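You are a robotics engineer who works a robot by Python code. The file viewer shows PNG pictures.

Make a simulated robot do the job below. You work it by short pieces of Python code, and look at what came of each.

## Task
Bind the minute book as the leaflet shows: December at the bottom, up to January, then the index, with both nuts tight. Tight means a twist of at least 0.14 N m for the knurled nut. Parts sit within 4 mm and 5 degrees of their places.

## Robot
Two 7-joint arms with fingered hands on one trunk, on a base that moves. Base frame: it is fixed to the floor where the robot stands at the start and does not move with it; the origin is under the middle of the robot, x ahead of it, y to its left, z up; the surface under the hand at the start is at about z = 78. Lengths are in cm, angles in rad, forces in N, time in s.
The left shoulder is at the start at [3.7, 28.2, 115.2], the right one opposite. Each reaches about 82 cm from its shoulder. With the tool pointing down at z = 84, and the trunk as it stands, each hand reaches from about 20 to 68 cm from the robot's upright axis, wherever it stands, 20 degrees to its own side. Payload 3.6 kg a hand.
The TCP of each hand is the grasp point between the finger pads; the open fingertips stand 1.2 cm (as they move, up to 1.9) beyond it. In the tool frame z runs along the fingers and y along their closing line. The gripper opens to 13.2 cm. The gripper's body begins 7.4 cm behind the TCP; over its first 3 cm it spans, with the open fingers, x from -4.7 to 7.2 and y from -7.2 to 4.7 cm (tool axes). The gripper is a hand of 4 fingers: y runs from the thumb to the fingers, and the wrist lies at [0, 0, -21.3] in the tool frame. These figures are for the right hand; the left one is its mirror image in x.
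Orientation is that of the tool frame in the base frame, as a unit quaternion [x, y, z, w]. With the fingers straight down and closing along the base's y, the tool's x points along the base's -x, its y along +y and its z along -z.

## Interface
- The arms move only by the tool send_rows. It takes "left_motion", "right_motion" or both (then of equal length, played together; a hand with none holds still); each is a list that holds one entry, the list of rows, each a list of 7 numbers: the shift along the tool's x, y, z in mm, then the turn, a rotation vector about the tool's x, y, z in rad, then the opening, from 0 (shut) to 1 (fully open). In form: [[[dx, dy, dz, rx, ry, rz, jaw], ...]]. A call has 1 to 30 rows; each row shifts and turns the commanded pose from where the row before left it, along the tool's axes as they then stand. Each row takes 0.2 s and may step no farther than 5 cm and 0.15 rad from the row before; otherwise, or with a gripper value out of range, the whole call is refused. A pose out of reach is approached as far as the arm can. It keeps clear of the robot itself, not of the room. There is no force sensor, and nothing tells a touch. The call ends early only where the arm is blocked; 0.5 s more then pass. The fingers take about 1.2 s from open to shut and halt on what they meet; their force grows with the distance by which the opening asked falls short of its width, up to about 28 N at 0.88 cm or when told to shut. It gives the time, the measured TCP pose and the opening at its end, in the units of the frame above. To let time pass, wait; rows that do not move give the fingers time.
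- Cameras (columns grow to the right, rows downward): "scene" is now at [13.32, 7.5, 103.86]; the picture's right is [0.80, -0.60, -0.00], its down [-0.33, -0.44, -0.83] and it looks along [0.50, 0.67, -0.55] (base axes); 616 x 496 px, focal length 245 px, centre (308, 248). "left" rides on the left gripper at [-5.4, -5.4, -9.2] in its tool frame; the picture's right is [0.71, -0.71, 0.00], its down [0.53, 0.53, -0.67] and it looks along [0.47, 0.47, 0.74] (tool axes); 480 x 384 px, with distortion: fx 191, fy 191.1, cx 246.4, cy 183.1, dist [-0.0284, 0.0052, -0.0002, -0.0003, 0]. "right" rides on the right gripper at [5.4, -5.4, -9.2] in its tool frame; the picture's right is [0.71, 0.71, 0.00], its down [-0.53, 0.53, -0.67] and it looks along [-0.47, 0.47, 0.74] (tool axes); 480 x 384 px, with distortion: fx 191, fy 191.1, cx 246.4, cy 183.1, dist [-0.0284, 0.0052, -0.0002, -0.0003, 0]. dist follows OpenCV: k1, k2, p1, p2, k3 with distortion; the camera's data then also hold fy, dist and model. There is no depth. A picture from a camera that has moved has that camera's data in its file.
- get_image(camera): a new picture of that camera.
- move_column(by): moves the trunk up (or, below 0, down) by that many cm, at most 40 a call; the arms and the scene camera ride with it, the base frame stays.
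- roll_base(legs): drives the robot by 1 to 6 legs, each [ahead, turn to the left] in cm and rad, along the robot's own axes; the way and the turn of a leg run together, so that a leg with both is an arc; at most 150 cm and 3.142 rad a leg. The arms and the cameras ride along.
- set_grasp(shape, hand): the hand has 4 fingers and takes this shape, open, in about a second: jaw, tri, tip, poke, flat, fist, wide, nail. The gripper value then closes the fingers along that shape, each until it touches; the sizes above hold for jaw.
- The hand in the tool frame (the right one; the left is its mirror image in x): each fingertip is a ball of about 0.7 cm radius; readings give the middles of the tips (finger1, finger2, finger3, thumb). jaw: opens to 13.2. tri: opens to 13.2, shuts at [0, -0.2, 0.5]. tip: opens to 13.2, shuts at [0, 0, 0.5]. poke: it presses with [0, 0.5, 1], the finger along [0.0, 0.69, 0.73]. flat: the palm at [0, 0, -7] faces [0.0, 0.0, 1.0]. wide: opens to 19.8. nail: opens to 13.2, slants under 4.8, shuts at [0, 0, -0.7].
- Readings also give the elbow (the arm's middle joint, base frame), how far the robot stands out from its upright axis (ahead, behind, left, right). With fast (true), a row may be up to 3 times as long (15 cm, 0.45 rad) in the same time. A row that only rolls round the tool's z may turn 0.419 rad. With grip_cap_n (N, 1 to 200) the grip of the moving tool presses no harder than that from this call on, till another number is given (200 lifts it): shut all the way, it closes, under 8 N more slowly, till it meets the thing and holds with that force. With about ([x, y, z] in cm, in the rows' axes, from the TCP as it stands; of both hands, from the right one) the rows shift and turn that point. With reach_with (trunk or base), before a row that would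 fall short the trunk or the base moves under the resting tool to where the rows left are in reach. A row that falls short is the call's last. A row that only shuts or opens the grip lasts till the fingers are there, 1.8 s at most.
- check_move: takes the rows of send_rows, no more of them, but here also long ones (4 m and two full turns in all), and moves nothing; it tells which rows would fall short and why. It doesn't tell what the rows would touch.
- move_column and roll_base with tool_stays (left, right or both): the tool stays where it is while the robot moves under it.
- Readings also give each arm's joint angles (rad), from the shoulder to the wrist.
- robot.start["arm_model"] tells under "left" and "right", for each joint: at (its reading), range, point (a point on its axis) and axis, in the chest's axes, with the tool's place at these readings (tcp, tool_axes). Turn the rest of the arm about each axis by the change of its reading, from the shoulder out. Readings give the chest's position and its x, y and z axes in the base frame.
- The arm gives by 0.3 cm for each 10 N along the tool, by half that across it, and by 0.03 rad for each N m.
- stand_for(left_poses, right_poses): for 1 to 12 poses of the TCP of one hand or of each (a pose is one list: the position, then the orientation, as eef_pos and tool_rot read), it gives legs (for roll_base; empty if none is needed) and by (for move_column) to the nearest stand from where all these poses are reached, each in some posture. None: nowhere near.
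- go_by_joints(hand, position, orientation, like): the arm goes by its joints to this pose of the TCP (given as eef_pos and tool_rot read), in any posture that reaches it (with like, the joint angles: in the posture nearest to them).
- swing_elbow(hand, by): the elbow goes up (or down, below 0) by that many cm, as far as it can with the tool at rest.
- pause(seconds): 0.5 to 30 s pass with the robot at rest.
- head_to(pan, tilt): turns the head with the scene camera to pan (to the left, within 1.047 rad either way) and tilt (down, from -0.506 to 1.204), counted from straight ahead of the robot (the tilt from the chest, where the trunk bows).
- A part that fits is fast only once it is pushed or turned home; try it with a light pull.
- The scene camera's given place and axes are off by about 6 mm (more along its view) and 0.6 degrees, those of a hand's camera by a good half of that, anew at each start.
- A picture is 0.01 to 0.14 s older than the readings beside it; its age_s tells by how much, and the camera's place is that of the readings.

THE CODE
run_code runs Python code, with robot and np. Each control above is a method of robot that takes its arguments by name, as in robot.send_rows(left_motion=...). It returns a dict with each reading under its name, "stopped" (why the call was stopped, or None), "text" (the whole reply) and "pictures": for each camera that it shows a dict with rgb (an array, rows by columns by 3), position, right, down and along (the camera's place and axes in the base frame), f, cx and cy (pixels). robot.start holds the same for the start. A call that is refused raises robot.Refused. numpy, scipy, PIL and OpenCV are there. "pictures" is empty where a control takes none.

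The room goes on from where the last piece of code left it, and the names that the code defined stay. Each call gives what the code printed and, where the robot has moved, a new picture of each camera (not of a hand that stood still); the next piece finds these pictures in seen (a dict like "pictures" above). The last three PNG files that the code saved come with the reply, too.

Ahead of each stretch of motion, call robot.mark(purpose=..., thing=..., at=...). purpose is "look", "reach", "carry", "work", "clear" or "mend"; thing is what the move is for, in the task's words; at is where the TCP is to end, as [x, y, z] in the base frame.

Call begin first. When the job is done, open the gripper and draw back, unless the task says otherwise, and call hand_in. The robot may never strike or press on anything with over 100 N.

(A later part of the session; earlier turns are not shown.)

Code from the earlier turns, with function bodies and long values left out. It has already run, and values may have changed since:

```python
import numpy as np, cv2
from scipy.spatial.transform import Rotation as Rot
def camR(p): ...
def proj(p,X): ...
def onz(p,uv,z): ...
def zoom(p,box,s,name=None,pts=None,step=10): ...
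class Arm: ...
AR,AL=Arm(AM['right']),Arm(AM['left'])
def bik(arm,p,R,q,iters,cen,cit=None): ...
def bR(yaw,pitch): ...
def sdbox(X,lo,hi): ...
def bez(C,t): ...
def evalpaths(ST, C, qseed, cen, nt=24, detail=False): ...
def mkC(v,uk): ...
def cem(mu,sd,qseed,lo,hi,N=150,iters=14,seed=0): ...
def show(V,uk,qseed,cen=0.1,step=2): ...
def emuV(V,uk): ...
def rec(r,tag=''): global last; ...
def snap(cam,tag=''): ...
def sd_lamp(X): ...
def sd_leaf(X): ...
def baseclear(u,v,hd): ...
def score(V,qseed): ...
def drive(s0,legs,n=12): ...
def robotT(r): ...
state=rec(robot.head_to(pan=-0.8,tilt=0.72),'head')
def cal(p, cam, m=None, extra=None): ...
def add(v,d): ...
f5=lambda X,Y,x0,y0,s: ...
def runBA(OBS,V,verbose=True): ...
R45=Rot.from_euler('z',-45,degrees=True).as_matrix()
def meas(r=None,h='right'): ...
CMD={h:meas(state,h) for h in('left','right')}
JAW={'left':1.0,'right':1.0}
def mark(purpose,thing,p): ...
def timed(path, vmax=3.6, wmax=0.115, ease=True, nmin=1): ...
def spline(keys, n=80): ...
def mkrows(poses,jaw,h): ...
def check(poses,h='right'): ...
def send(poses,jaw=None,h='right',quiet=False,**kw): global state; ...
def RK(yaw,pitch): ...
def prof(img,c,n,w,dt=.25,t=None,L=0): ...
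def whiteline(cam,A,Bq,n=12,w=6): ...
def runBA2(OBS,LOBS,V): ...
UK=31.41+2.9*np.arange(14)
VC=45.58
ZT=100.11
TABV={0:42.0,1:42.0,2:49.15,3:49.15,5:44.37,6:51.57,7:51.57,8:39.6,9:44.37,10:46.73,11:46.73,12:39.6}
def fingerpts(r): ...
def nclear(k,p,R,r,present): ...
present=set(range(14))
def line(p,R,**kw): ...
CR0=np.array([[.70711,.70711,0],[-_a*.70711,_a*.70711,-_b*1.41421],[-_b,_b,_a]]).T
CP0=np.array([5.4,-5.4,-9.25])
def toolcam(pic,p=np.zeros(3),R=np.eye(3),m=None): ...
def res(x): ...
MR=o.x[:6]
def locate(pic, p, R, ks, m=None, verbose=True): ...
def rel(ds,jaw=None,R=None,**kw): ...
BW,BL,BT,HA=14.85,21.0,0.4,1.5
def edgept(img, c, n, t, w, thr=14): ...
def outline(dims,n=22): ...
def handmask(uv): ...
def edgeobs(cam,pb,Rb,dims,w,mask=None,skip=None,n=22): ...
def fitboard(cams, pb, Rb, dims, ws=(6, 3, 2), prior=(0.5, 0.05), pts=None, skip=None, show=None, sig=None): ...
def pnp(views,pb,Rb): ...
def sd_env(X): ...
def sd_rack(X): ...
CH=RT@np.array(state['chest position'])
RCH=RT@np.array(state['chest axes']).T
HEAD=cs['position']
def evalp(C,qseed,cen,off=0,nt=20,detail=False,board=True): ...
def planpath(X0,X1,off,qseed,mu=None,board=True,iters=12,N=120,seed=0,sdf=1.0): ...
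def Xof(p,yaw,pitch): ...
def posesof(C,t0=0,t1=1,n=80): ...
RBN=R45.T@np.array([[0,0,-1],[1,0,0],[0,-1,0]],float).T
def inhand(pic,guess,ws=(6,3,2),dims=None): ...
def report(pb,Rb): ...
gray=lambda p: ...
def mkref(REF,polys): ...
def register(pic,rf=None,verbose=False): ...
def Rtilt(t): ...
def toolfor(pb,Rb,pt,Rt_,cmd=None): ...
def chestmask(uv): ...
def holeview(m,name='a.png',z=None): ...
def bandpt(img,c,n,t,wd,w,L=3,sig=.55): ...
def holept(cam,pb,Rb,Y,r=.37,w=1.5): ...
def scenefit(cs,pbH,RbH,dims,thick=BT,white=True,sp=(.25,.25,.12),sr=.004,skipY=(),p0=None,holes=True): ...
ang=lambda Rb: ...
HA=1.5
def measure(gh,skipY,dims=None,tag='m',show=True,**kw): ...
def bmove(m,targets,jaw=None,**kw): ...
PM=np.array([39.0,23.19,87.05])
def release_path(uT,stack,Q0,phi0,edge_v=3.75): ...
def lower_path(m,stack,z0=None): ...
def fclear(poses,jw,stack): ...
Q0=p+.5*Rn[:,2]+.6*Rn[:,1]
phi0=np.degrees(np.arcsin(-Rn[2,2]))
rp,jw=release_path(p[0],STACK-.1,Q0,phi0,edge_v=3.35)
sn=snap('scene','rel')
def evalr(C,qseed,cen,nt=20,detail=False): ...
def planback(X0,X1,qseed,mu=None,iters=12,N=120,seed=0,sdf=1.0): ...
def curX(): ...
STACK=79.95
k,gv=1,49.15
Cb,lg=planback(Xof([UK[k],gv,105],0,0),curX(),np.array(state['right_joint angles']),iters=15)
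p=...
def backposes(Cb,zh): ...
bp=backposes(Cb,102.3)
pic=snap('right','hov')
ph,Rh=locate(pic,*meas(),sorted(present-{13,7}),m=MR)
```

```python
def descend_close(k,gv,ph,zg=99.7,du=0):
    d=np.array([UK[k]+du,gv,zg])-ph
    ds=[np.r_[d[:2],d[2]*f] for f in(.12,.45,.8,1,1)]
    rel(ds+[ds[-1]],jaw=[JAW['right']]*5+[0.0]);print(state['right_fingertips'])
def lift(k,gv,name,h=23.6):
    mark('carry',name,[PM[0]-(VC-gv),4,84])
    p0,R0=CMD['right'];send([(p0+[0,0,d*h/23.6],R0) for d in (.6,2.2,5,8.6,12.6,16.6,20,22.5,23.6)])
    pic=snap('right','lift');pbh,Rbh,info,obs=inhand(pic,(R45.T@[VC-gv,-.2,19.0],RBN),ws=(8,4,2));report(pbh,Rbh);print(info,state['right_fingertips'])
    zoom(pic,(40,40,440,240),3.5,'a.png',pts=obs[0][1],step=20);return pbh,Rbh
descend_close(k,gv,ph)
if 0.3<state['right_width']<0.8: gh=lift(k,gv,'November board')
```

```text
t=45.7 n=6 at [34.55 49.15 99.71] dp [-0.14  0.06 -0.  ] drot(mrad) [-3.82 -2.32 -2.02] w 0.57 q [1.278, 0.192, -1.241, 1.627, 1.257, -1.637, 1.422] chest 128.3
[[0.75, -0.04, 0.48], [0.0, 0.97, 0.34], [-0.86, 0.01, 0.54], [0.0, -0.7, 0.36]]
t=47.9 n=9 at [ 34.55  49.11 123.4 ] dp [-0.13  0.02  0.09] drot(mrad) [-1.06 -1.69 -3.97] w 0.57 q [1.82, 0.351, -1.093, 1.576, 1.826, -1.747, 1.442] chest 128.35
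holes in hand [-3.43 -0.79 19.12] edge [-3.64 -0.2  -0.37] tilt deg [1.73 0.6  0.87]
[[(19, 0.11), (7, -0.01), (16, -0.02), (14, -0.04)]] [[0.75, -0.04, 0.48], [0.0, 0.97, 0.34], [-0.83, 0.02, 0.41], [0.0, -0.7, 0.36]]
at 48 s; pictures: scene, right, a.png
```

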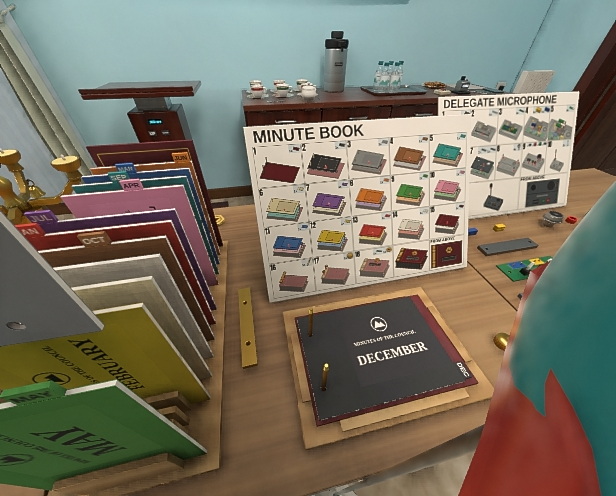

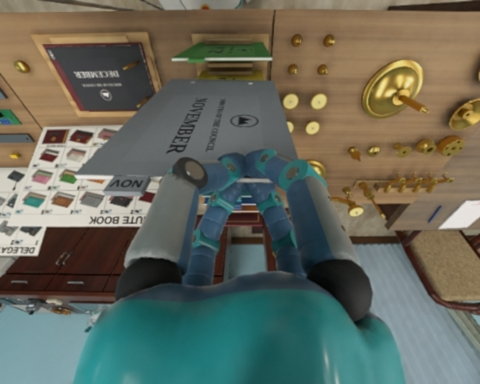

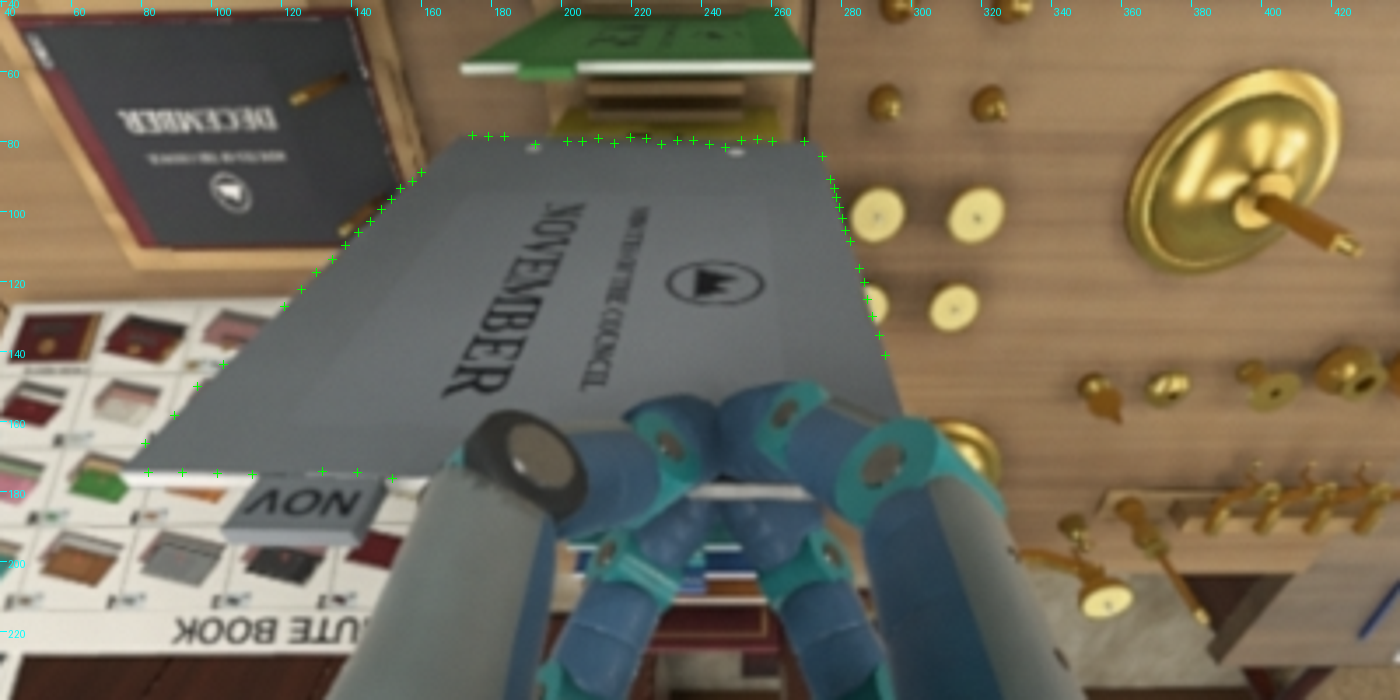

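```python
DROOP=Rot.from_rotvec(R45.T@np.radians([-1.05,0,0])).as_matrix()
OFFC=np.array([-.03,.5,.2])  # world minus commanded, at the book
MU={}
def carry(k,gv,gh,zh=88.3,go=True,dims=None):
    pbh,Rbh=DROOP@gh[0],DROOP@gh[1]
    Rt_=Rtilt(3)@Rbh.T;pt=np.r_[PM[:2],zh]-Rt_@pbh-OFFC
    C,lg=planpath(Xof(CMD['right'][0],0,0),Xof(pt+[0,0,4],-90,88),VC-gv,np.array(state['right_joint angles']),iters=13)
    ps=posesof(C);pe,Re=ps[-1];rv=Rot.from_matrix(Re.T@Rt_).as_rotvec()
    # blend the last descent into the curve
    n=len(ps);out=[]
    for i,(p,R) in enumerate(ps):
        f=max(0,(i/(n-1)-.85)/.15)**2*.3;out.append((p+(pt-pe)*f,R@Rot.from_rotvec(rv*f).as_matrix()))
    out+=[(pe+(pt-pe)*f,Re@Rot.from_rotvec(rv*f).as_matrix()) for f in np.linspace(.35,1,8)];out[0]=CMD['right']
    pp=timed(out,4.1,.13);ck=check(pp);print(len(pp),ck,'min clear',min(a[4][0] for a in lg).round(1))
    if go and ck.startswith('every') and min(a[4][0] for a in lg)>2:
        send(pp);return True
    for X,q,Pw,e,cl,p in lg[::2]:print(X[0].round(0),p[0].round(0),q[0],Pw[0,3].round(0),cl.round(1))
    return False
def skipfor(k,gv):
    y=gv-VC;s=[(y-3,y+3)]
    if k in TABV:s.append((TABV[k]-VC-1.8,TABV[k]-VC+1.8))
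    return s
if carry(k,gv,gh):
    m=measure((DROOP@gh[0],DROOP@gh[1]),skipfor(k,gv));holeview(m)
```

```text
marg,err,clr,L,q2,Lc [ 0.26  0.    2.59  4.86  1.05 90.74]
26 every row is in reach min clear 2.6
t=53.5 n=26 at [42.37  3.83 89.22] dp [-0.29  0.22  0.28] drot(mrad) [ 2.23 -0.24 -2.03] w 0.52 q [-0.675, 0.646, 0.106, 1.534, 2.433, -1.365, 0.175] chest 128.07
holes in hand [-3.12 -0.45 18.85] edge [-3.75 -0.25 -0.64] tilt deg [ 0.6   1.84 -0.06]
 hand  [39.08 22.64 88.46] [-2.94 -0.97 -1.32] [[(18, -0.15), (9, -0.03), (18, 0.05), (18, 0.04)]]
 scene [39.19 23.35 88.49] [-3.29 -0.07 -1.11] off [0.11 0.71 0.03] [(14, 0.03), (6, -0.04), (14, 0.03), (13, 0.03), [0.14, -0.45], [0.09, -0.11]]
at 53 s; pictures: scene, right, a.png
```

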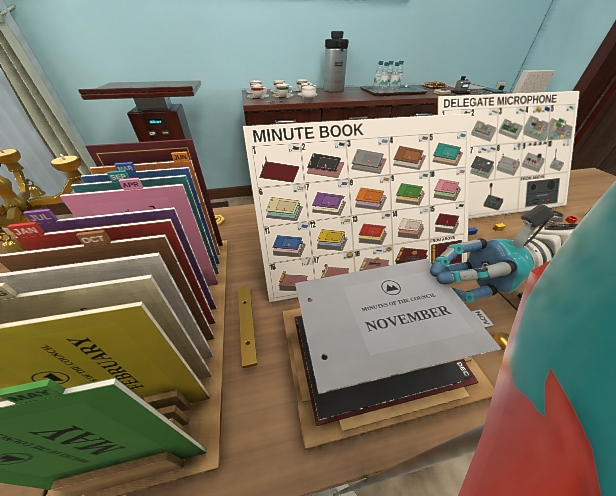

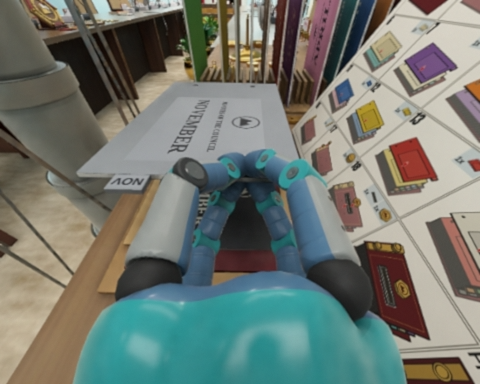

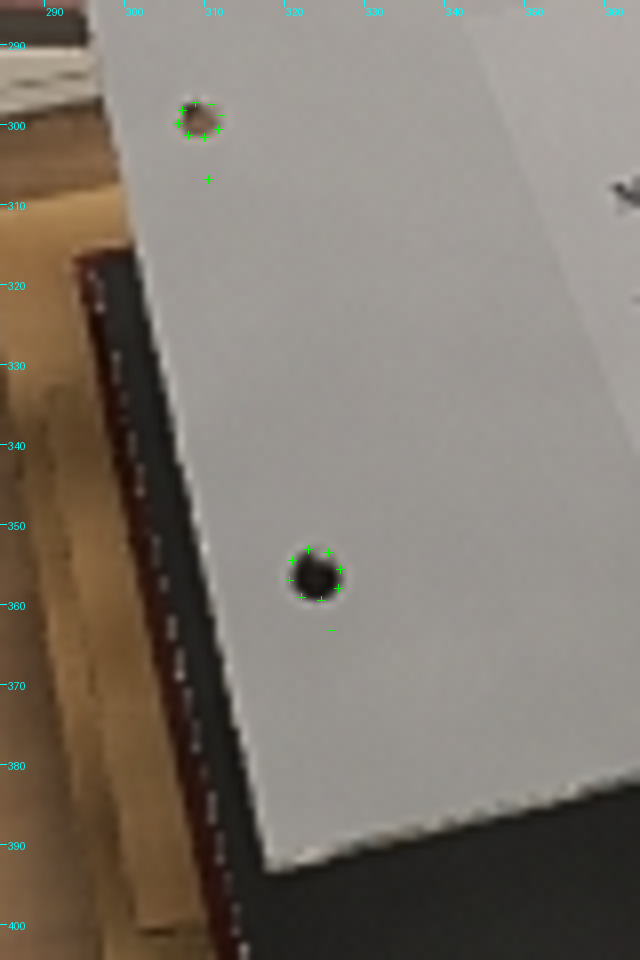

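```python
def posefrompic(pic):
    c=cal(pic,'right',m=np.zeros(6));R=camR(c)@CR0.T;return c['position']-R@CP0,R
print('first pic',posefrompic(m['pic'])[0]-CMD['right'][0])
m=measure(m['gh'],skipfor(k,gv));print('second pic',posefrompic(m['pic'])[0]-CMD['right'][0])
```

```text
first pic [-0.29  0.35  0.31]
holes in hand [-3.11 -0.45 18.85] edge [-3.75 -0.25 -0.64] tilt deg [ 0.61  1.85 -0.02]
 hand  [39.09 22.64 88.46] [-2.92 -0.93 -1.33] [[(18, -0.15), (9, -0.0), (18, 0.06), (18, 0.03)]]
 scene [39.19 23.35 88.5 ] [-3.26 -0.06 -1.11] off [0.1  0.71 0.04] [(14, 0.02), (6, -0.06), (14, 0.05), (13, 0.03), [0.13, -0.6], [0.08, -0.11]]
second pic [-0.29  0.35  0.31]
at 53 s; pictures: none, as the robot has not moved
```

```python
def fine(m,k,gv,frac=.6,dims=None,**kw):
    # first small correction on the way down
    tp,tR=toolfor(m['pb'],m['Rb'],np.r_[PM[:2],87.8],Rtilt(3.2))
    res_=meas()[0]-CMD['right'][0]-np.array([-.03,.08,-.02])
    tp=tp+res_*frac;p0,R0=CMD['right']
    send([(np.r_[tp[:2],p0[2]+(tp[2]-p0[2])*f],tR) for f in(.4,1,1)])
    m=measure(m['gh'],skipfor(k,gv),dims=dims,**kw);print(' err',m['pb'][:2]-PM[:2],ang(m['Rb'])[2].round(2));return m
def thread(m,k,gv,dims=None,**kw):
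    z=m['pb'][2];bmove(m,[(max(z-.1,87.55),3.3),(87.3,3.4),(86.8,3.7),(86.2,4.2),(85.7,4.6)])
    kw['holes']=False
    m=measure(m['gh'],skipfor(k,gv),dims=dims,**kw);holeview(m);zoom(m['pic'],(160,55,340,115),8,'b.png');return m
m=fine(m,k,gv)
if np.abs(m['pb'][:2]-PM[:2]).max()<.3 and m['pb'][2]>87.45: m=thread(m,k,gv)
else: holeview(m)
```

```text
t=54.6 n=3 at [42.77  3.73 88.47] dp [0.08 0.12 0.07] drot(mrad) [-4.07 -1.41 -1.91] w 0.53 q [-0.649, 0.648, 0.094, 1.496, 2.423, -1.386, 0.164] chest 128.07
holes in hand [-3.15 -0.44 18.85] edge [-3.72 -0.27 -0.64] tilt deg [ 0.48  1.68 -0.08]
 hand  [39.09 22.46 87.6 ] [-3.35 -0.99 -0.04] [[(18, -0.27), (9, -0.03), (16, 0.1), (18, 0.06)]]
 scene [38.98 23.24 87.71] [-3.42 -0.04 -0.04] off [-0.11  0.77  0.12] [(14, -0.01), (6, -0.07), (13, -0.05), (14, 0.09), [0.27, -0.16], [0.11, 0.17]]
 err [-0.02  0.05] -0.04
t=56.1 n=5 at [42.55  3.75 86.8 ] dp [-0.18  0.17  0.01] drot(mrad) [ 0.02 -0.18 -3.21] w 0.53 q [-0.621, 0.637, 0.077, 1.442, 2.4, -1.389, 0.141] chest 128.07
holes in hand [-3.14 -0.45 18.86] edge [-3.7  -0.25 -0.63] tilt deg [0.57 1.66 0.12]
 hand  [38.89 22.49 85.63] [-4.21 -0.68 -0.06] [[(20, -0.29), (8, -0.04), (19, 0.14), (18, 0.07)]]
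 scene [38.99 23.3  85.88] [-4.14 -0.54 -0.03] off [0.1  0.82 0.24] [(14, -0.02), (6, 0.02), (14, 0.02), (8, 0.13)]
at 56 s; pictures: scene, right, a.png, b.png
```

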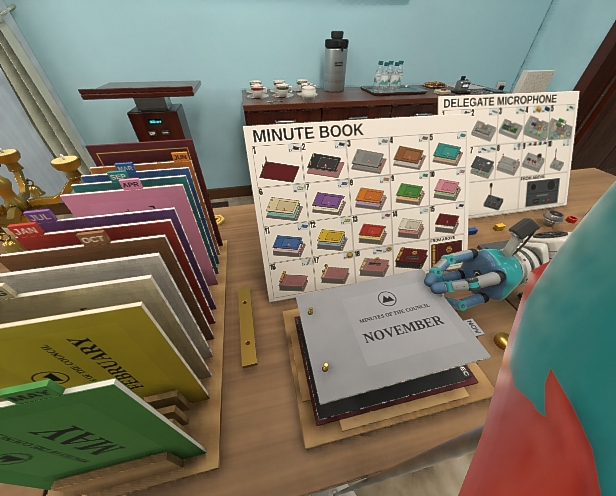

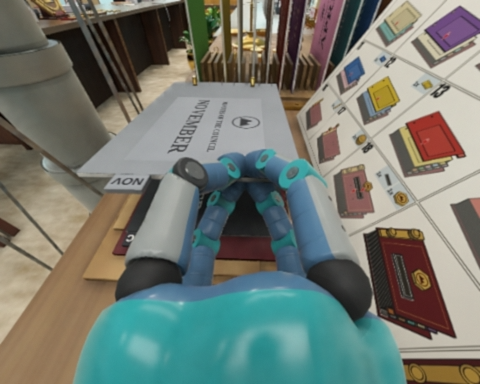

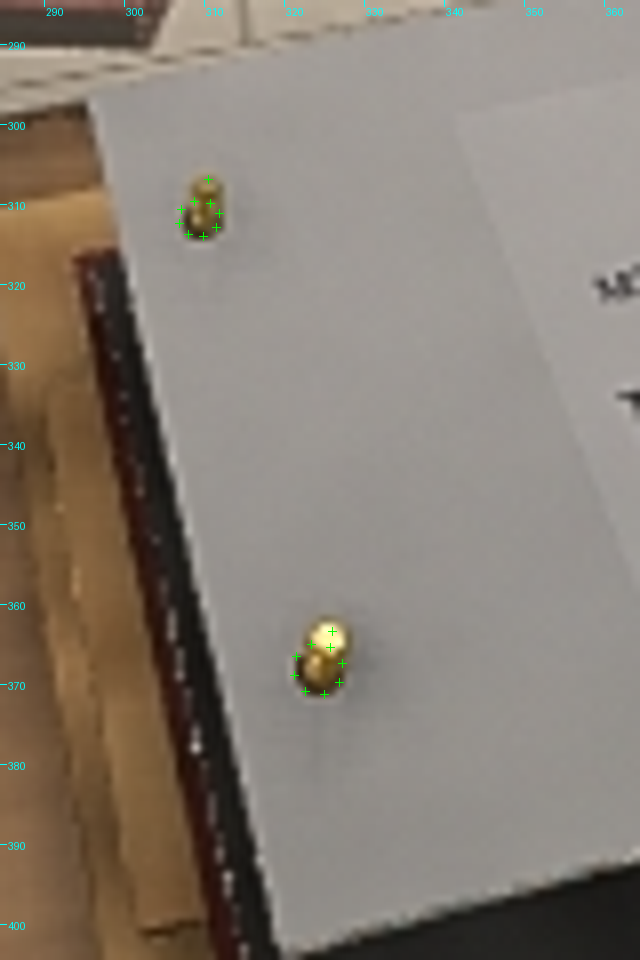

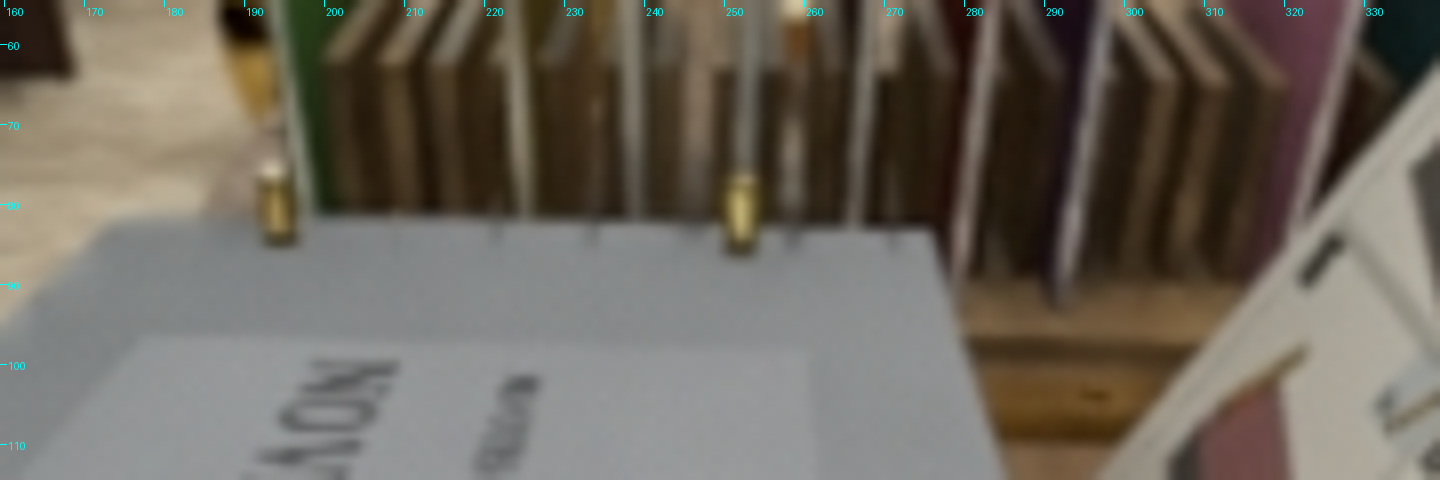

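```python
def place(m,name,edge_v=3.35):
    global STACK
    lp=lower_path(m,STACK);p,R=lp[-1];Rn=R@R45.T;Q0=p+.5*Rn[:,2]+.6*Rn[:,1];phi0=np.degrees(np.arcsin(-Rn[2,2]))
    rp,jw=release_path(p[0],STACK-.1,Q0,phi0,edge_v=Q0[1]-.85);fc=fclear(lp+rp,[0]*len(lp)+jw,STACK);print(Q0,phi0.round(1),fc.min().round(2))
    assert fc.min()>0
    send(lp+rp[:5],[0]*len(lp)+jw[:5],quiet=True)
    mark('clear',name,rp[-1][0]);send(rp[5:],jw[5:])
    STACK+=.4
    sn=snap('scene','rel');zoom(sn,(270,260,520,460),5,'b.png');return sn
def goto(k,gv,name,zh=102.8,du=.2):
    Cb,lg=planback(Xof([UK[k]+du,gv,zh+2.7],0,0),curX(),np.array(state['right_joint angles']),iters=15)
    bp=backposes(Cb,zh);ck=check(bp);fc=fclear(bp[:6],[.17]*6,STACK);print(len(bp),ck,fc,nclear(k,np.array([UK[k],gv,99.7]),RK(0,0),1.65,present))
    assert ck.startswith('every') and fc.min()>0.1 and min(a[4][0] for a in lg)>2
    mark('reach',name,[UK[k],gv,99.7]);send(bp,jaw=[1.95/13.2]*len(bp))
    return look(k)
def look(k):
    pic=snap('right','hov');ph,Rh=locate(pic,*meas(),sorted(present-{13}),m=MR);c=toolcam(pic,ph,Rh,MR)
    o=whiteline(c,np.array([UK[k],38.6,ZT]),np.array([UK[k],52.6,ZT]),n=30,w=8);ub=np.median([onz(c,a[1],ZT)[0] for a in o]) if o else None
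    print('hand',ph,'cmd',CMD['right'][0],'board at',ub,UK[k],len(o))
    zoom(pic,(70,80,420,260),4,'a.png',pts=proj(c,[[UK[j],v,ZT] for j in present if abs(j-k)<4 for v in(38.17,53)]));return ph,ub
place(m,'November board');present.discard(1)
k,gv=5,44.37
ph,ub=goto(k,gv,'October board')
```

```text
[42.74  3.95 83.08] 7.6 0.21
t=60.6 n=5 at [42.57  0.25 82.58] dp [-0.18  0.21 -0.09] drot(mrad) [ 1.69  1.01 -1.51] w 2.29 q [-0.764, 0.808, 0.042, 1.672, 2.126, -0.972, 0.367] chest 128.16
back: marg,err,clr,L,q2,Lc [ 0.3   0.    3.04  3.01  0.97 52.19]
24 every row is in reach [1.27 1.71 3.21 4.92 6.74 8.68] {4: 0.06, 6: 0.06}
t=66.0 n=24 at [ 45.95  44.81 102.81] dp [-0.16  0.44  0.01] drot(mrad) [ 2.32 -3.82  6.22] w 2.07 q [1.225, 0.468, -1.117, 1.681, 1.3, -1.681, 1.169] chest 128.68
locate [-0.09  0.    0.08] [ 0.94  2.08 -2.89] {3: (17, 0.02), 4: (24, -0.04), 5: (3, 0.1), 6: (3, -0.21), 7: (8, 2.53), 9: (6, -0.59), 10: (8, -0.04)}
hand [ 45.86  44.81 102.89] cmd [ 46.11  44.37 102.8 ] board at 45.904900423822056 45.91 4
at 66 s; pictures: scene, right, b.png, a.png
```

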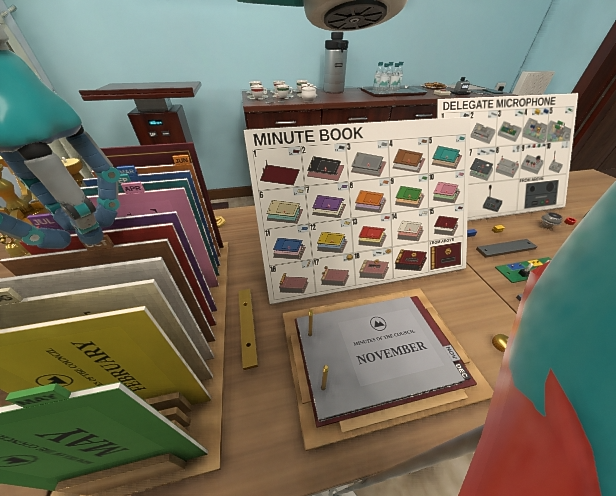

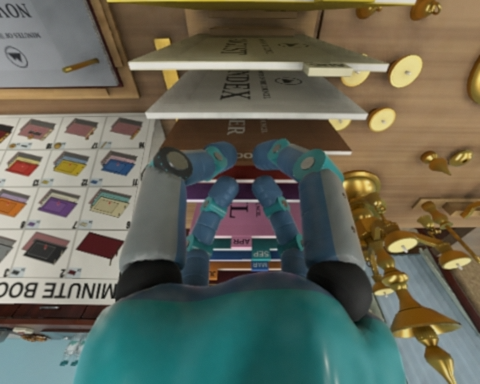

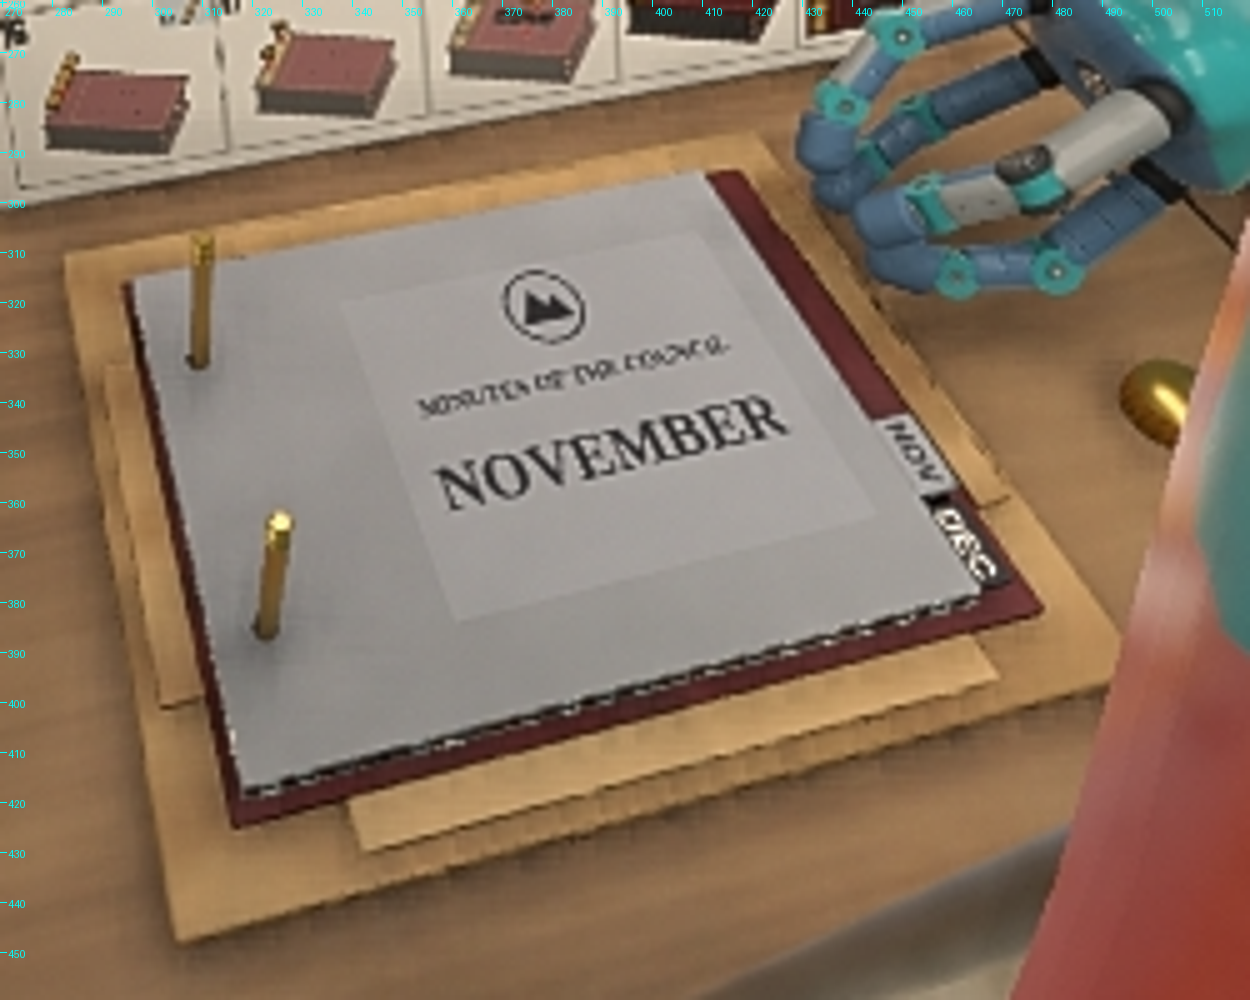

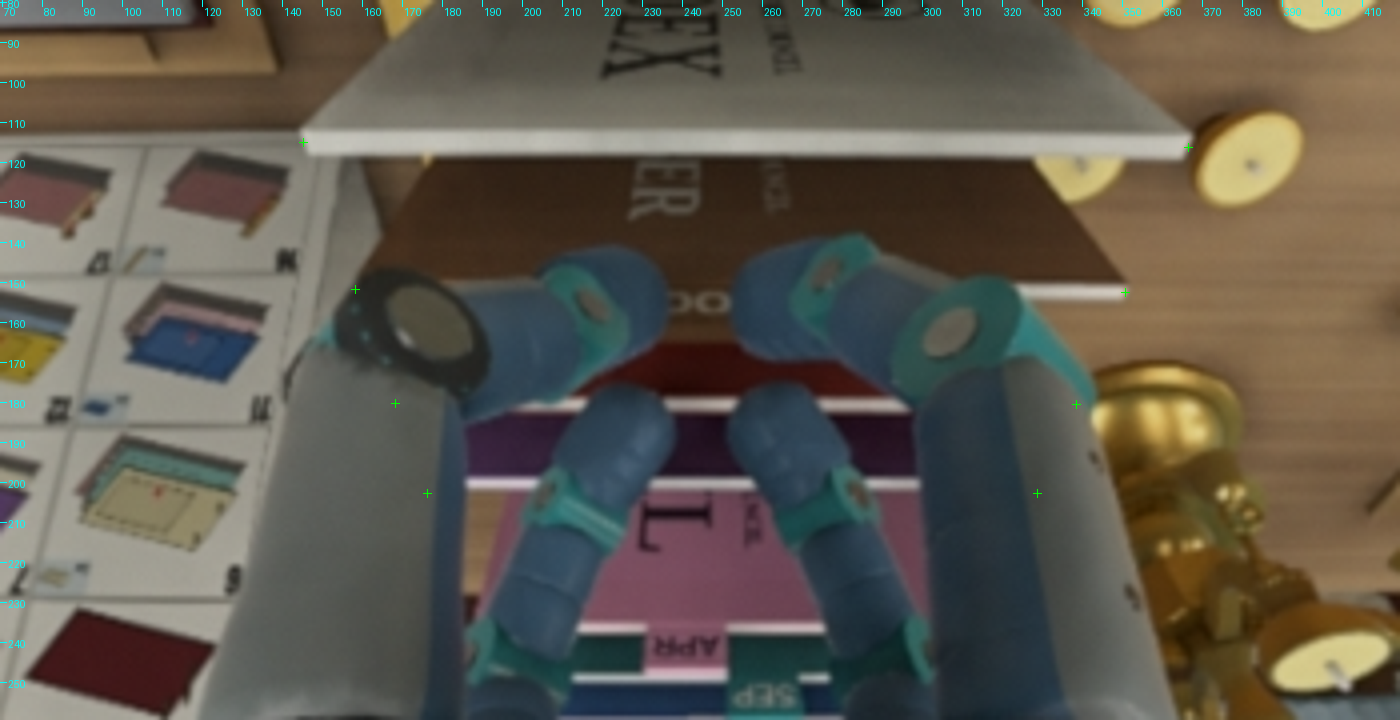

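```python
def descend_close(k,gv,ph,ub=None,zg=99.62):
    tgt=np.array([UK[k] if ub is None else ub,gv,zg]);p0=CMD['right'][0]
    d=tgt-(.5*(ph-p0)+.5*np.array([-.22,.05,0]))-p0
    ds=[np.r_[d[:2],d[2]*f] for f in(.1,.38,.68,.9,1)]
    rel(ds+[ds[-1]],jaw=[JAW['right']]*5+[0.0]);print(state['right_fingertips'])
def pick_carry(k,gv,ph,ub,name,**kw):
    global gh,m
    descend_close(k,gv,ph,ub,**kw)
    assert 0.3<state['right_width']<0.8
    gh=lift(k,gv,name)
    e=R45@(gh[0]+gh[1]@[BL-HA,0,0]);assert -1.6<e[2]<-.1
    if carry(k,gv,gh):
        m=measure((DROOP@gh[0],DROOP@gh[1]),skipfor(k,gv));holeview(m,'b.png')
pick_carry(k,gv,ph,ub,'October board')
```

```text
t=68.8 n=6 at [46.06 44.26 99.78] dp [-0.08  0.13  0.21] drot(mrad) [ 6.77 -4.26 -0.07] w 0.75 q [1.171, 0.464, -1.155, 1.674, 1.243, -1.635, 1.159] chest 128.67
[[0.82, 0.04, 0.46], [0.07, 0.83, 0.43], [-0.72, -0.05, 0.36], [-0.05, -0.69, 0.43]]
t=71.7 n=9 at [ 45.96  44.37 123.24] dp [-0.18  0.24  0.07] drot(mrad) [ 3.39 -2.13  3.83] w 0.79 q [1.705, 0.621, -1.108, 1.63, 1.798, -1.765, 1.189] chest 128.85
holes in hand [ 0.36 -0.96 18.92] edge [ 1.28 -0.1  -0.53] tilt deg [ 2.52 -2.72  1.14]
[[(17, -0.04), (5, -0.02), (19, 0.05), (19, 0.04)]] [[0.82, 0.04, 0.46], [0.07, 0.83, 0.43], [-0.72, -0.05, 0.36], [0.04, -0.7, 0.2]]
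marg,err,clr,L,q2,Lc [ 0.23  0.    2.59  5.16  1.18 84.79]
26 every row is in reach min clear 2.6
t=78.1 n=26 at [37.65  3.91 89.03] dp [-0.13  0.11  0.09] drot(mrad) [ 0.75 -1.18 -4.25] w 0.75 q [-0.806, 0.634, 0.028, 1.614, 2.487, -1.264, 0.037] chest 128.87
holes in hand [ 0.48 -0.48 18.94] edge [ 1.31 -0.12 -0.54] tilt deg [ 1.03 -2.45  1.37]
 hand  [39.1  22.77 88.07] [-3.38  0.14 -0.52] [[(21, -0.03), (5, -0.01), (21, 0.11), (21, 0.02)]]
 scene [39.17 23.26 88.24] [-3.42  0.21 -0.53] off [0.07 0.49 0.17] [(14, 0.01), (8, -0.0), (13, 0.0), (14, 0.14), [0.21, 0.02], [0.19, 0.29]]
at 78 s; pictures: scene, right, a.png, b.png
```

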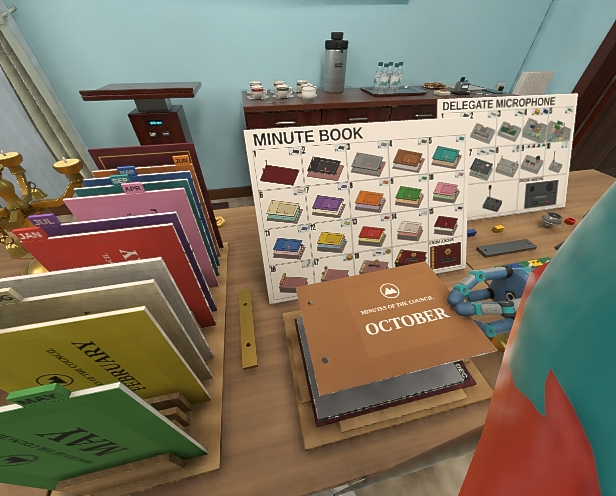

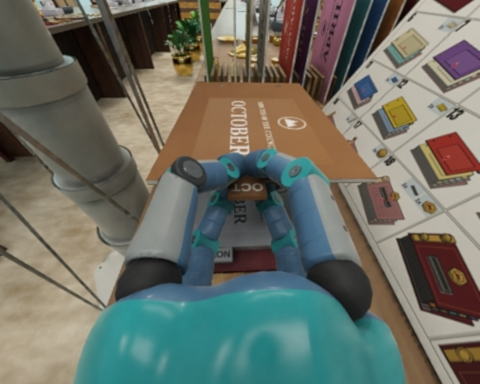

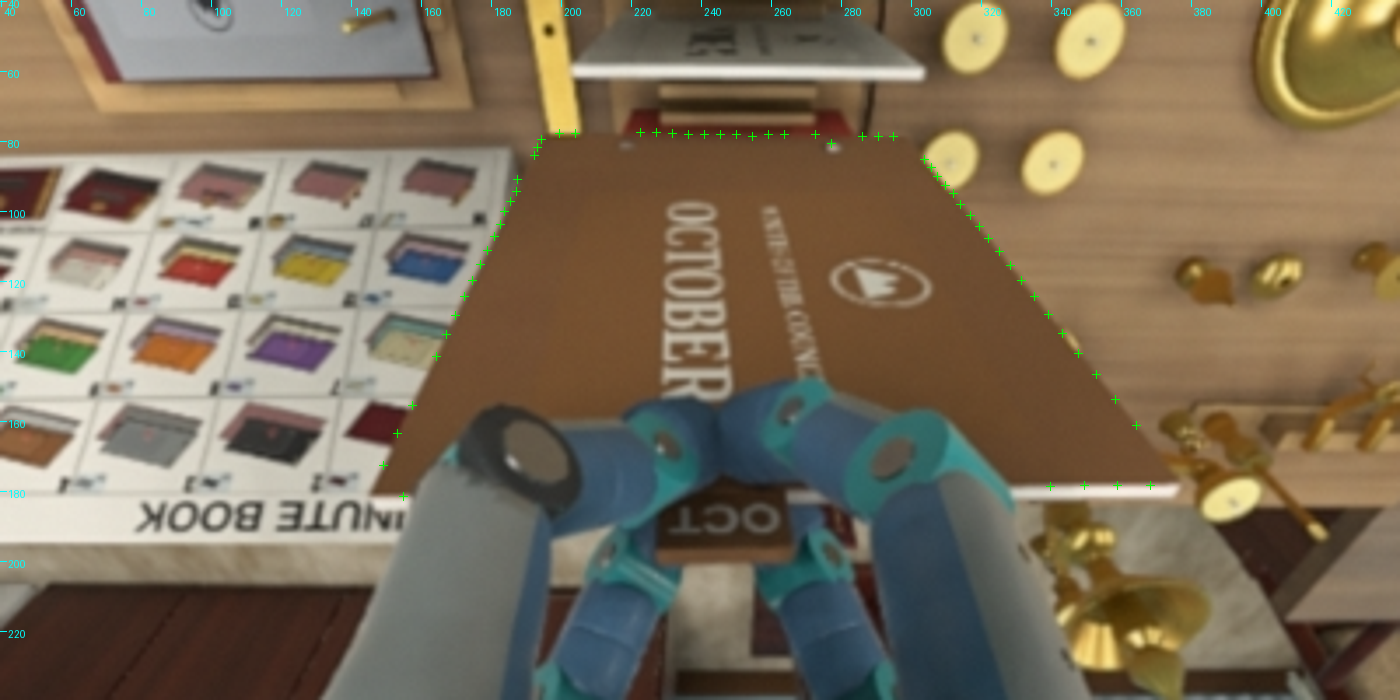

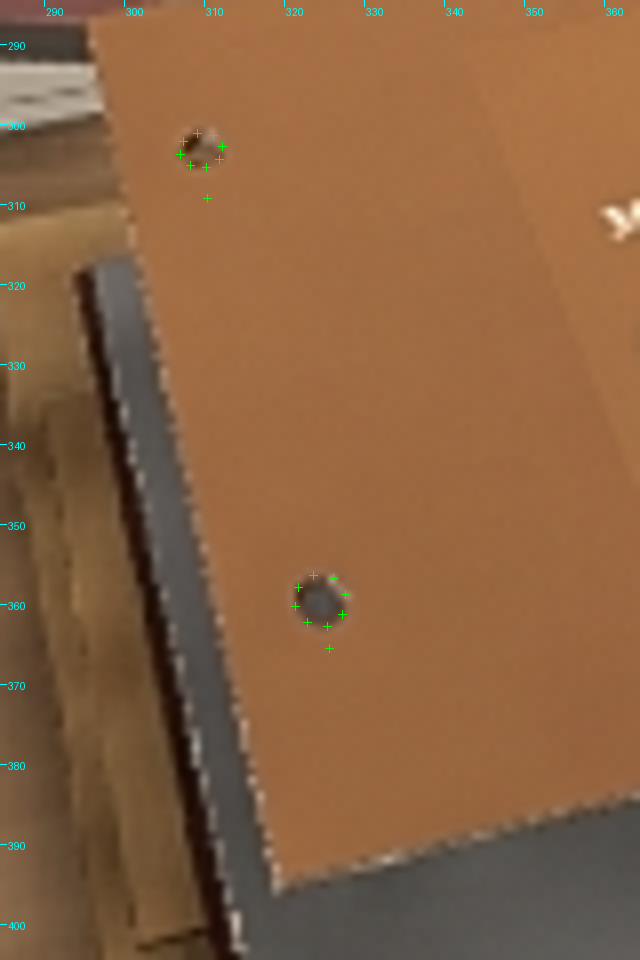

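```python
PM=np.array([39.0,23.21,87.05])
def finethread(**kw):
    global m
    m=fine(m,k,gv,**kw)
    if np.abs(m['pb'][:2]-PM[:2]).max()<.3 and m['pb'][2]>87.4: m=thread(m,k,gv,**kw)
    else: holeview(m);print('NOT THREADED')
finethread()
```

```text
t=79.2 n=3 at [37.73  3.94 88.49] dp [-0.   0.2  0. ] drot(mrad) [ 2.17  2.87 -3.79] w 0.75 q [-0.789, 0.63, 0.021, 1.585, 2.484, -1.285, 0.024] chest 128.87
holes in hand [ 0.51 -0.47 18.93] edge [ 1.3  -0.12 -0.55] tilt deg [ 1.01 -2.32  1.28]
 hand  [39.02 22.82 87.62] [-3.11  0.07 -0.08] [[(21, -0.06), (5, -0.04), (21, 0.08), (21, 0.1)]]
 scene [38.97 23.2  87.81] [-3.09  0.17 -0.1 ] off [-0.05  0.38  0.19] [(14, 0.08), (8, -0.01), (14, 0.0), (14, -0.03), [0.33, 0.08], [0.22, -0.03]]
 err [-0.03 -0.01] -0.1
t=80.7 n=5 at [37.85  4.1  86.83] dp [ 0.05  0.33 -0.06] drot(mrad) [ 1.11 -0.86  0.91] w 0.74 q [-0.761, 0.623, 0.007, 1.541, 2.456, -1.279, 0.01] chest 128.87
holes in hand [ 0.48 -0.46 18.96] edge [ 1.32 -0.11 -0.52] tilt deg [ 1.   -2.46  1.38]
 hand  [39.   22.99 85.44] [-4.69 -0.21  0.43] [[(21, -0.12), (5, -0.04), (13, 0.08), (21, 0.1)]]
 scene [39.01 23.2  85.64] [-4.93 -0.14  0.29] off [0.01 0.21 0.21] [(14, -0.01), (8, 0.01), (14, 0.07), (14, 0.05)]
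at 81 s; pictures: scene, right, a.png, b.png
```

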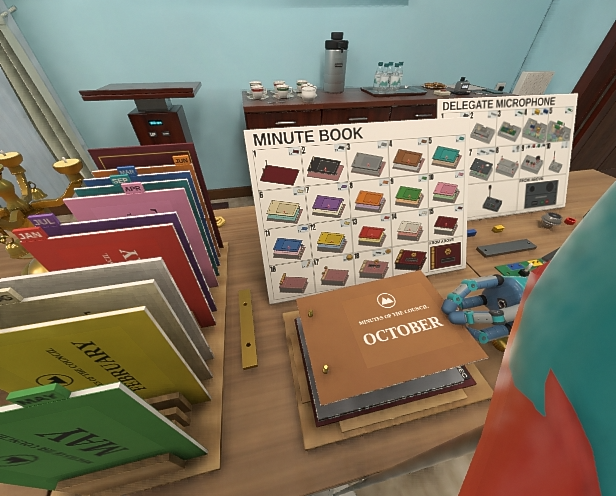

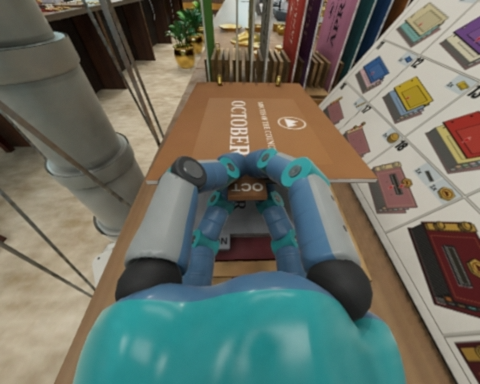

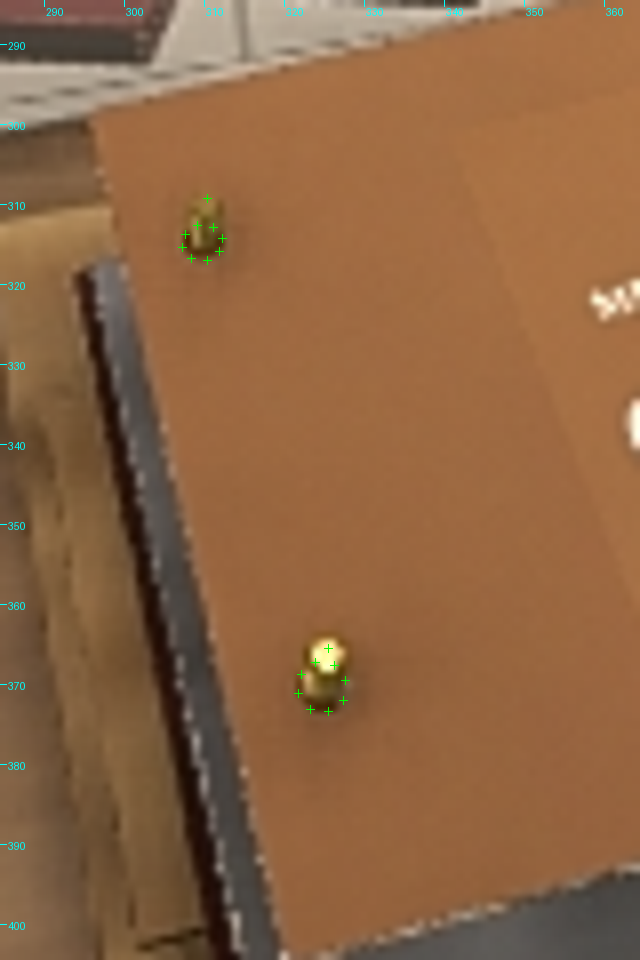

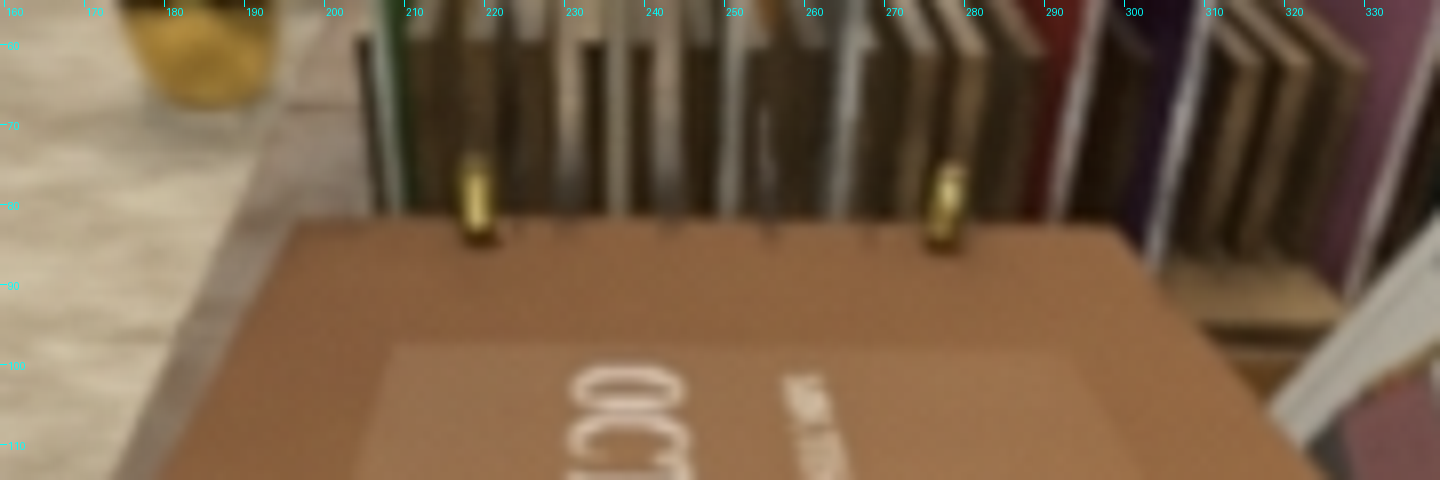

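```python
place(m,'October board');present.discard(5)
for g in np.r_[np.arange(39.4,41.1,.4),45.55,np.arange(50.2,52.1,.4)]:print(round(g,1),nclear(10,np.array([UK[10],g,99.7]),RK(0,0),1.65,present))
```

```text
[37.72  4.27 83.57] 7.8 0.2
t=84.6 n=5 at [37.6   0.53 83.07] dp [-0.09  0.17  0.  ] drot(mrad) [4.12 1.29 2.99] w 2.31 q [-0.88, 0.827, -0.038, 1.758, 2.19, -0.866, 0.255] chest 128.89
39.4 {9: 0.06, 11: 0.06}
39.8 {9: 0.06, 11: 0.06}
40.2 {9: -0.13, 11: 0.06}
40.6 {9: -0.42, 11: 0.06}
41.0 {9: -0.45, 11: 0.06}
45.6 {9: -0.42, 11: -0.42}
50.2 {9: 0.06, 11: -0.45}
50.6 {9: 0.06, 11: -0.37}
51.0 {9: 0.06, 11: -0.04}
51.4 {9: 0.06, 11: 0.06}
51.8 {9: 0.06, 11: 0.06}
at 85 s; pictures: scene, right, b.png
```

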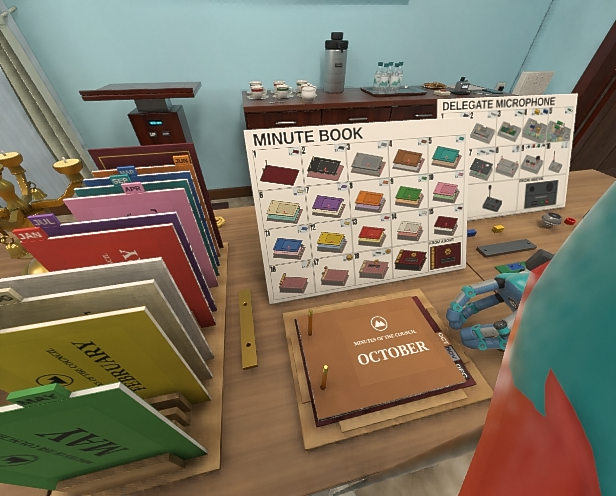

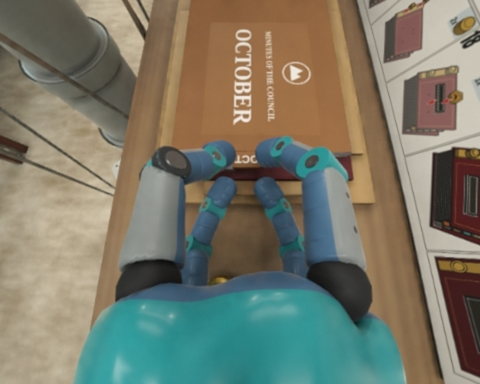

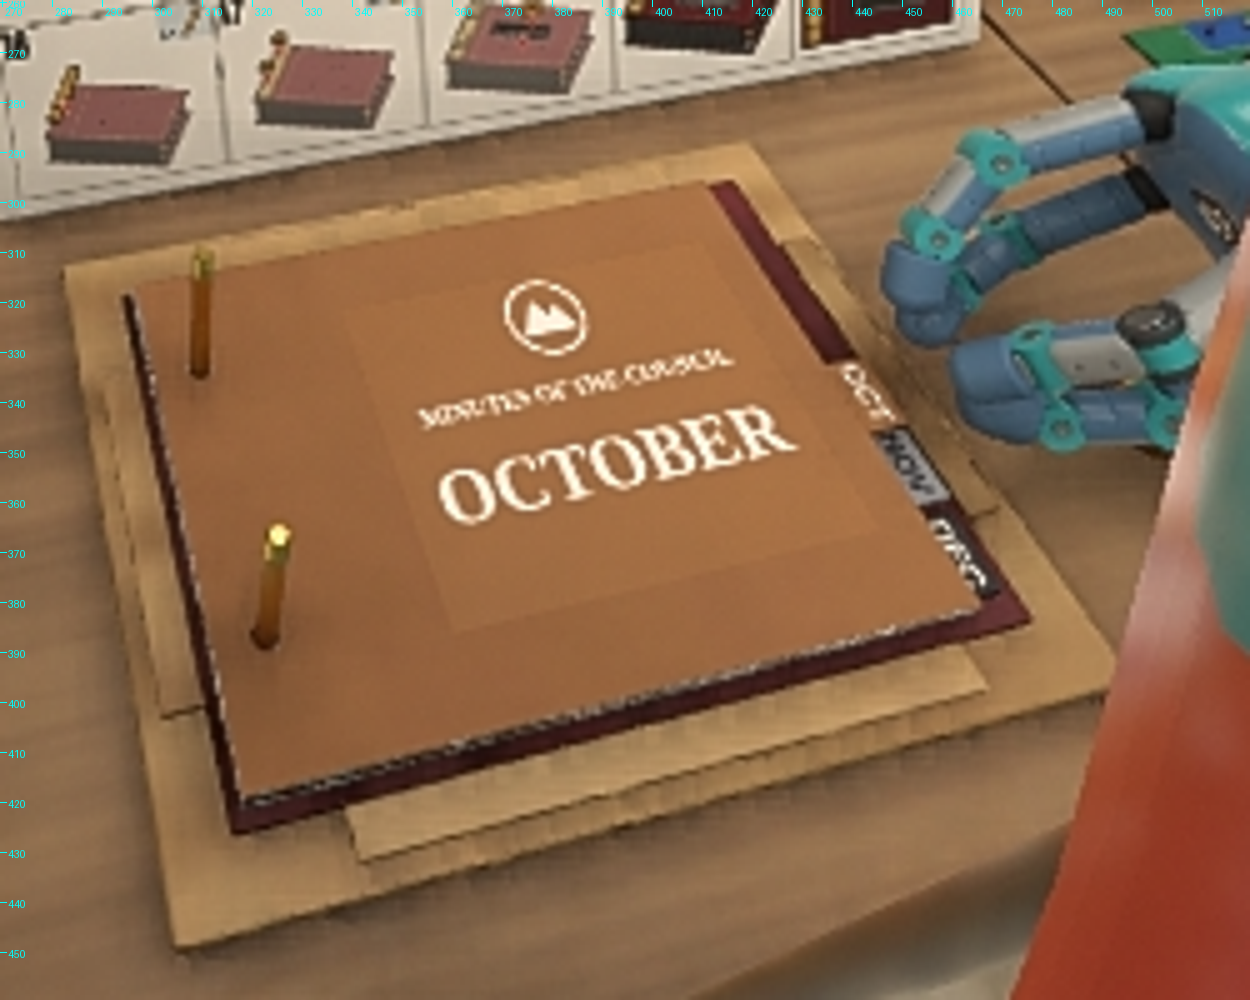

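```python
k,gv=10,39.7
ph,ub=goto(k,gv,'September board',zh=102.4)
```

```text
back: marg,err,clr,L,q2,Lc [ 0.26  0.    3.05  3.08  1.14 51.92]
21 every row is in reach [1.24 1.08 1.97 3.05 4.25 5.52] {9: 0.06, 11: 0.06}
t=89.1 n=21 at [ 60.65  39.8  102.5 ] dp [0.04 0.1  0.1 ] drot(mrad) [1.07 1.69 3.83] w 1.91 q [1.122, 0.625, -0.939, 1.435, 1.241, -1.702, 0.71] chest 128.77
locate [-0.2   0.   -0.06] [ 0.58  0.25 -2.21] {9: (19, -0.02), 10: (8, 0.06), 11: (11, -0.0), 12: (6, -0.05)}
hand [ 60.45  39.8  102.44] cmd [ 60.61  39.7  102.4 ] board at 60.40494627537396 60.41 10
at 89 s; pictures: scene, right, a.png
```

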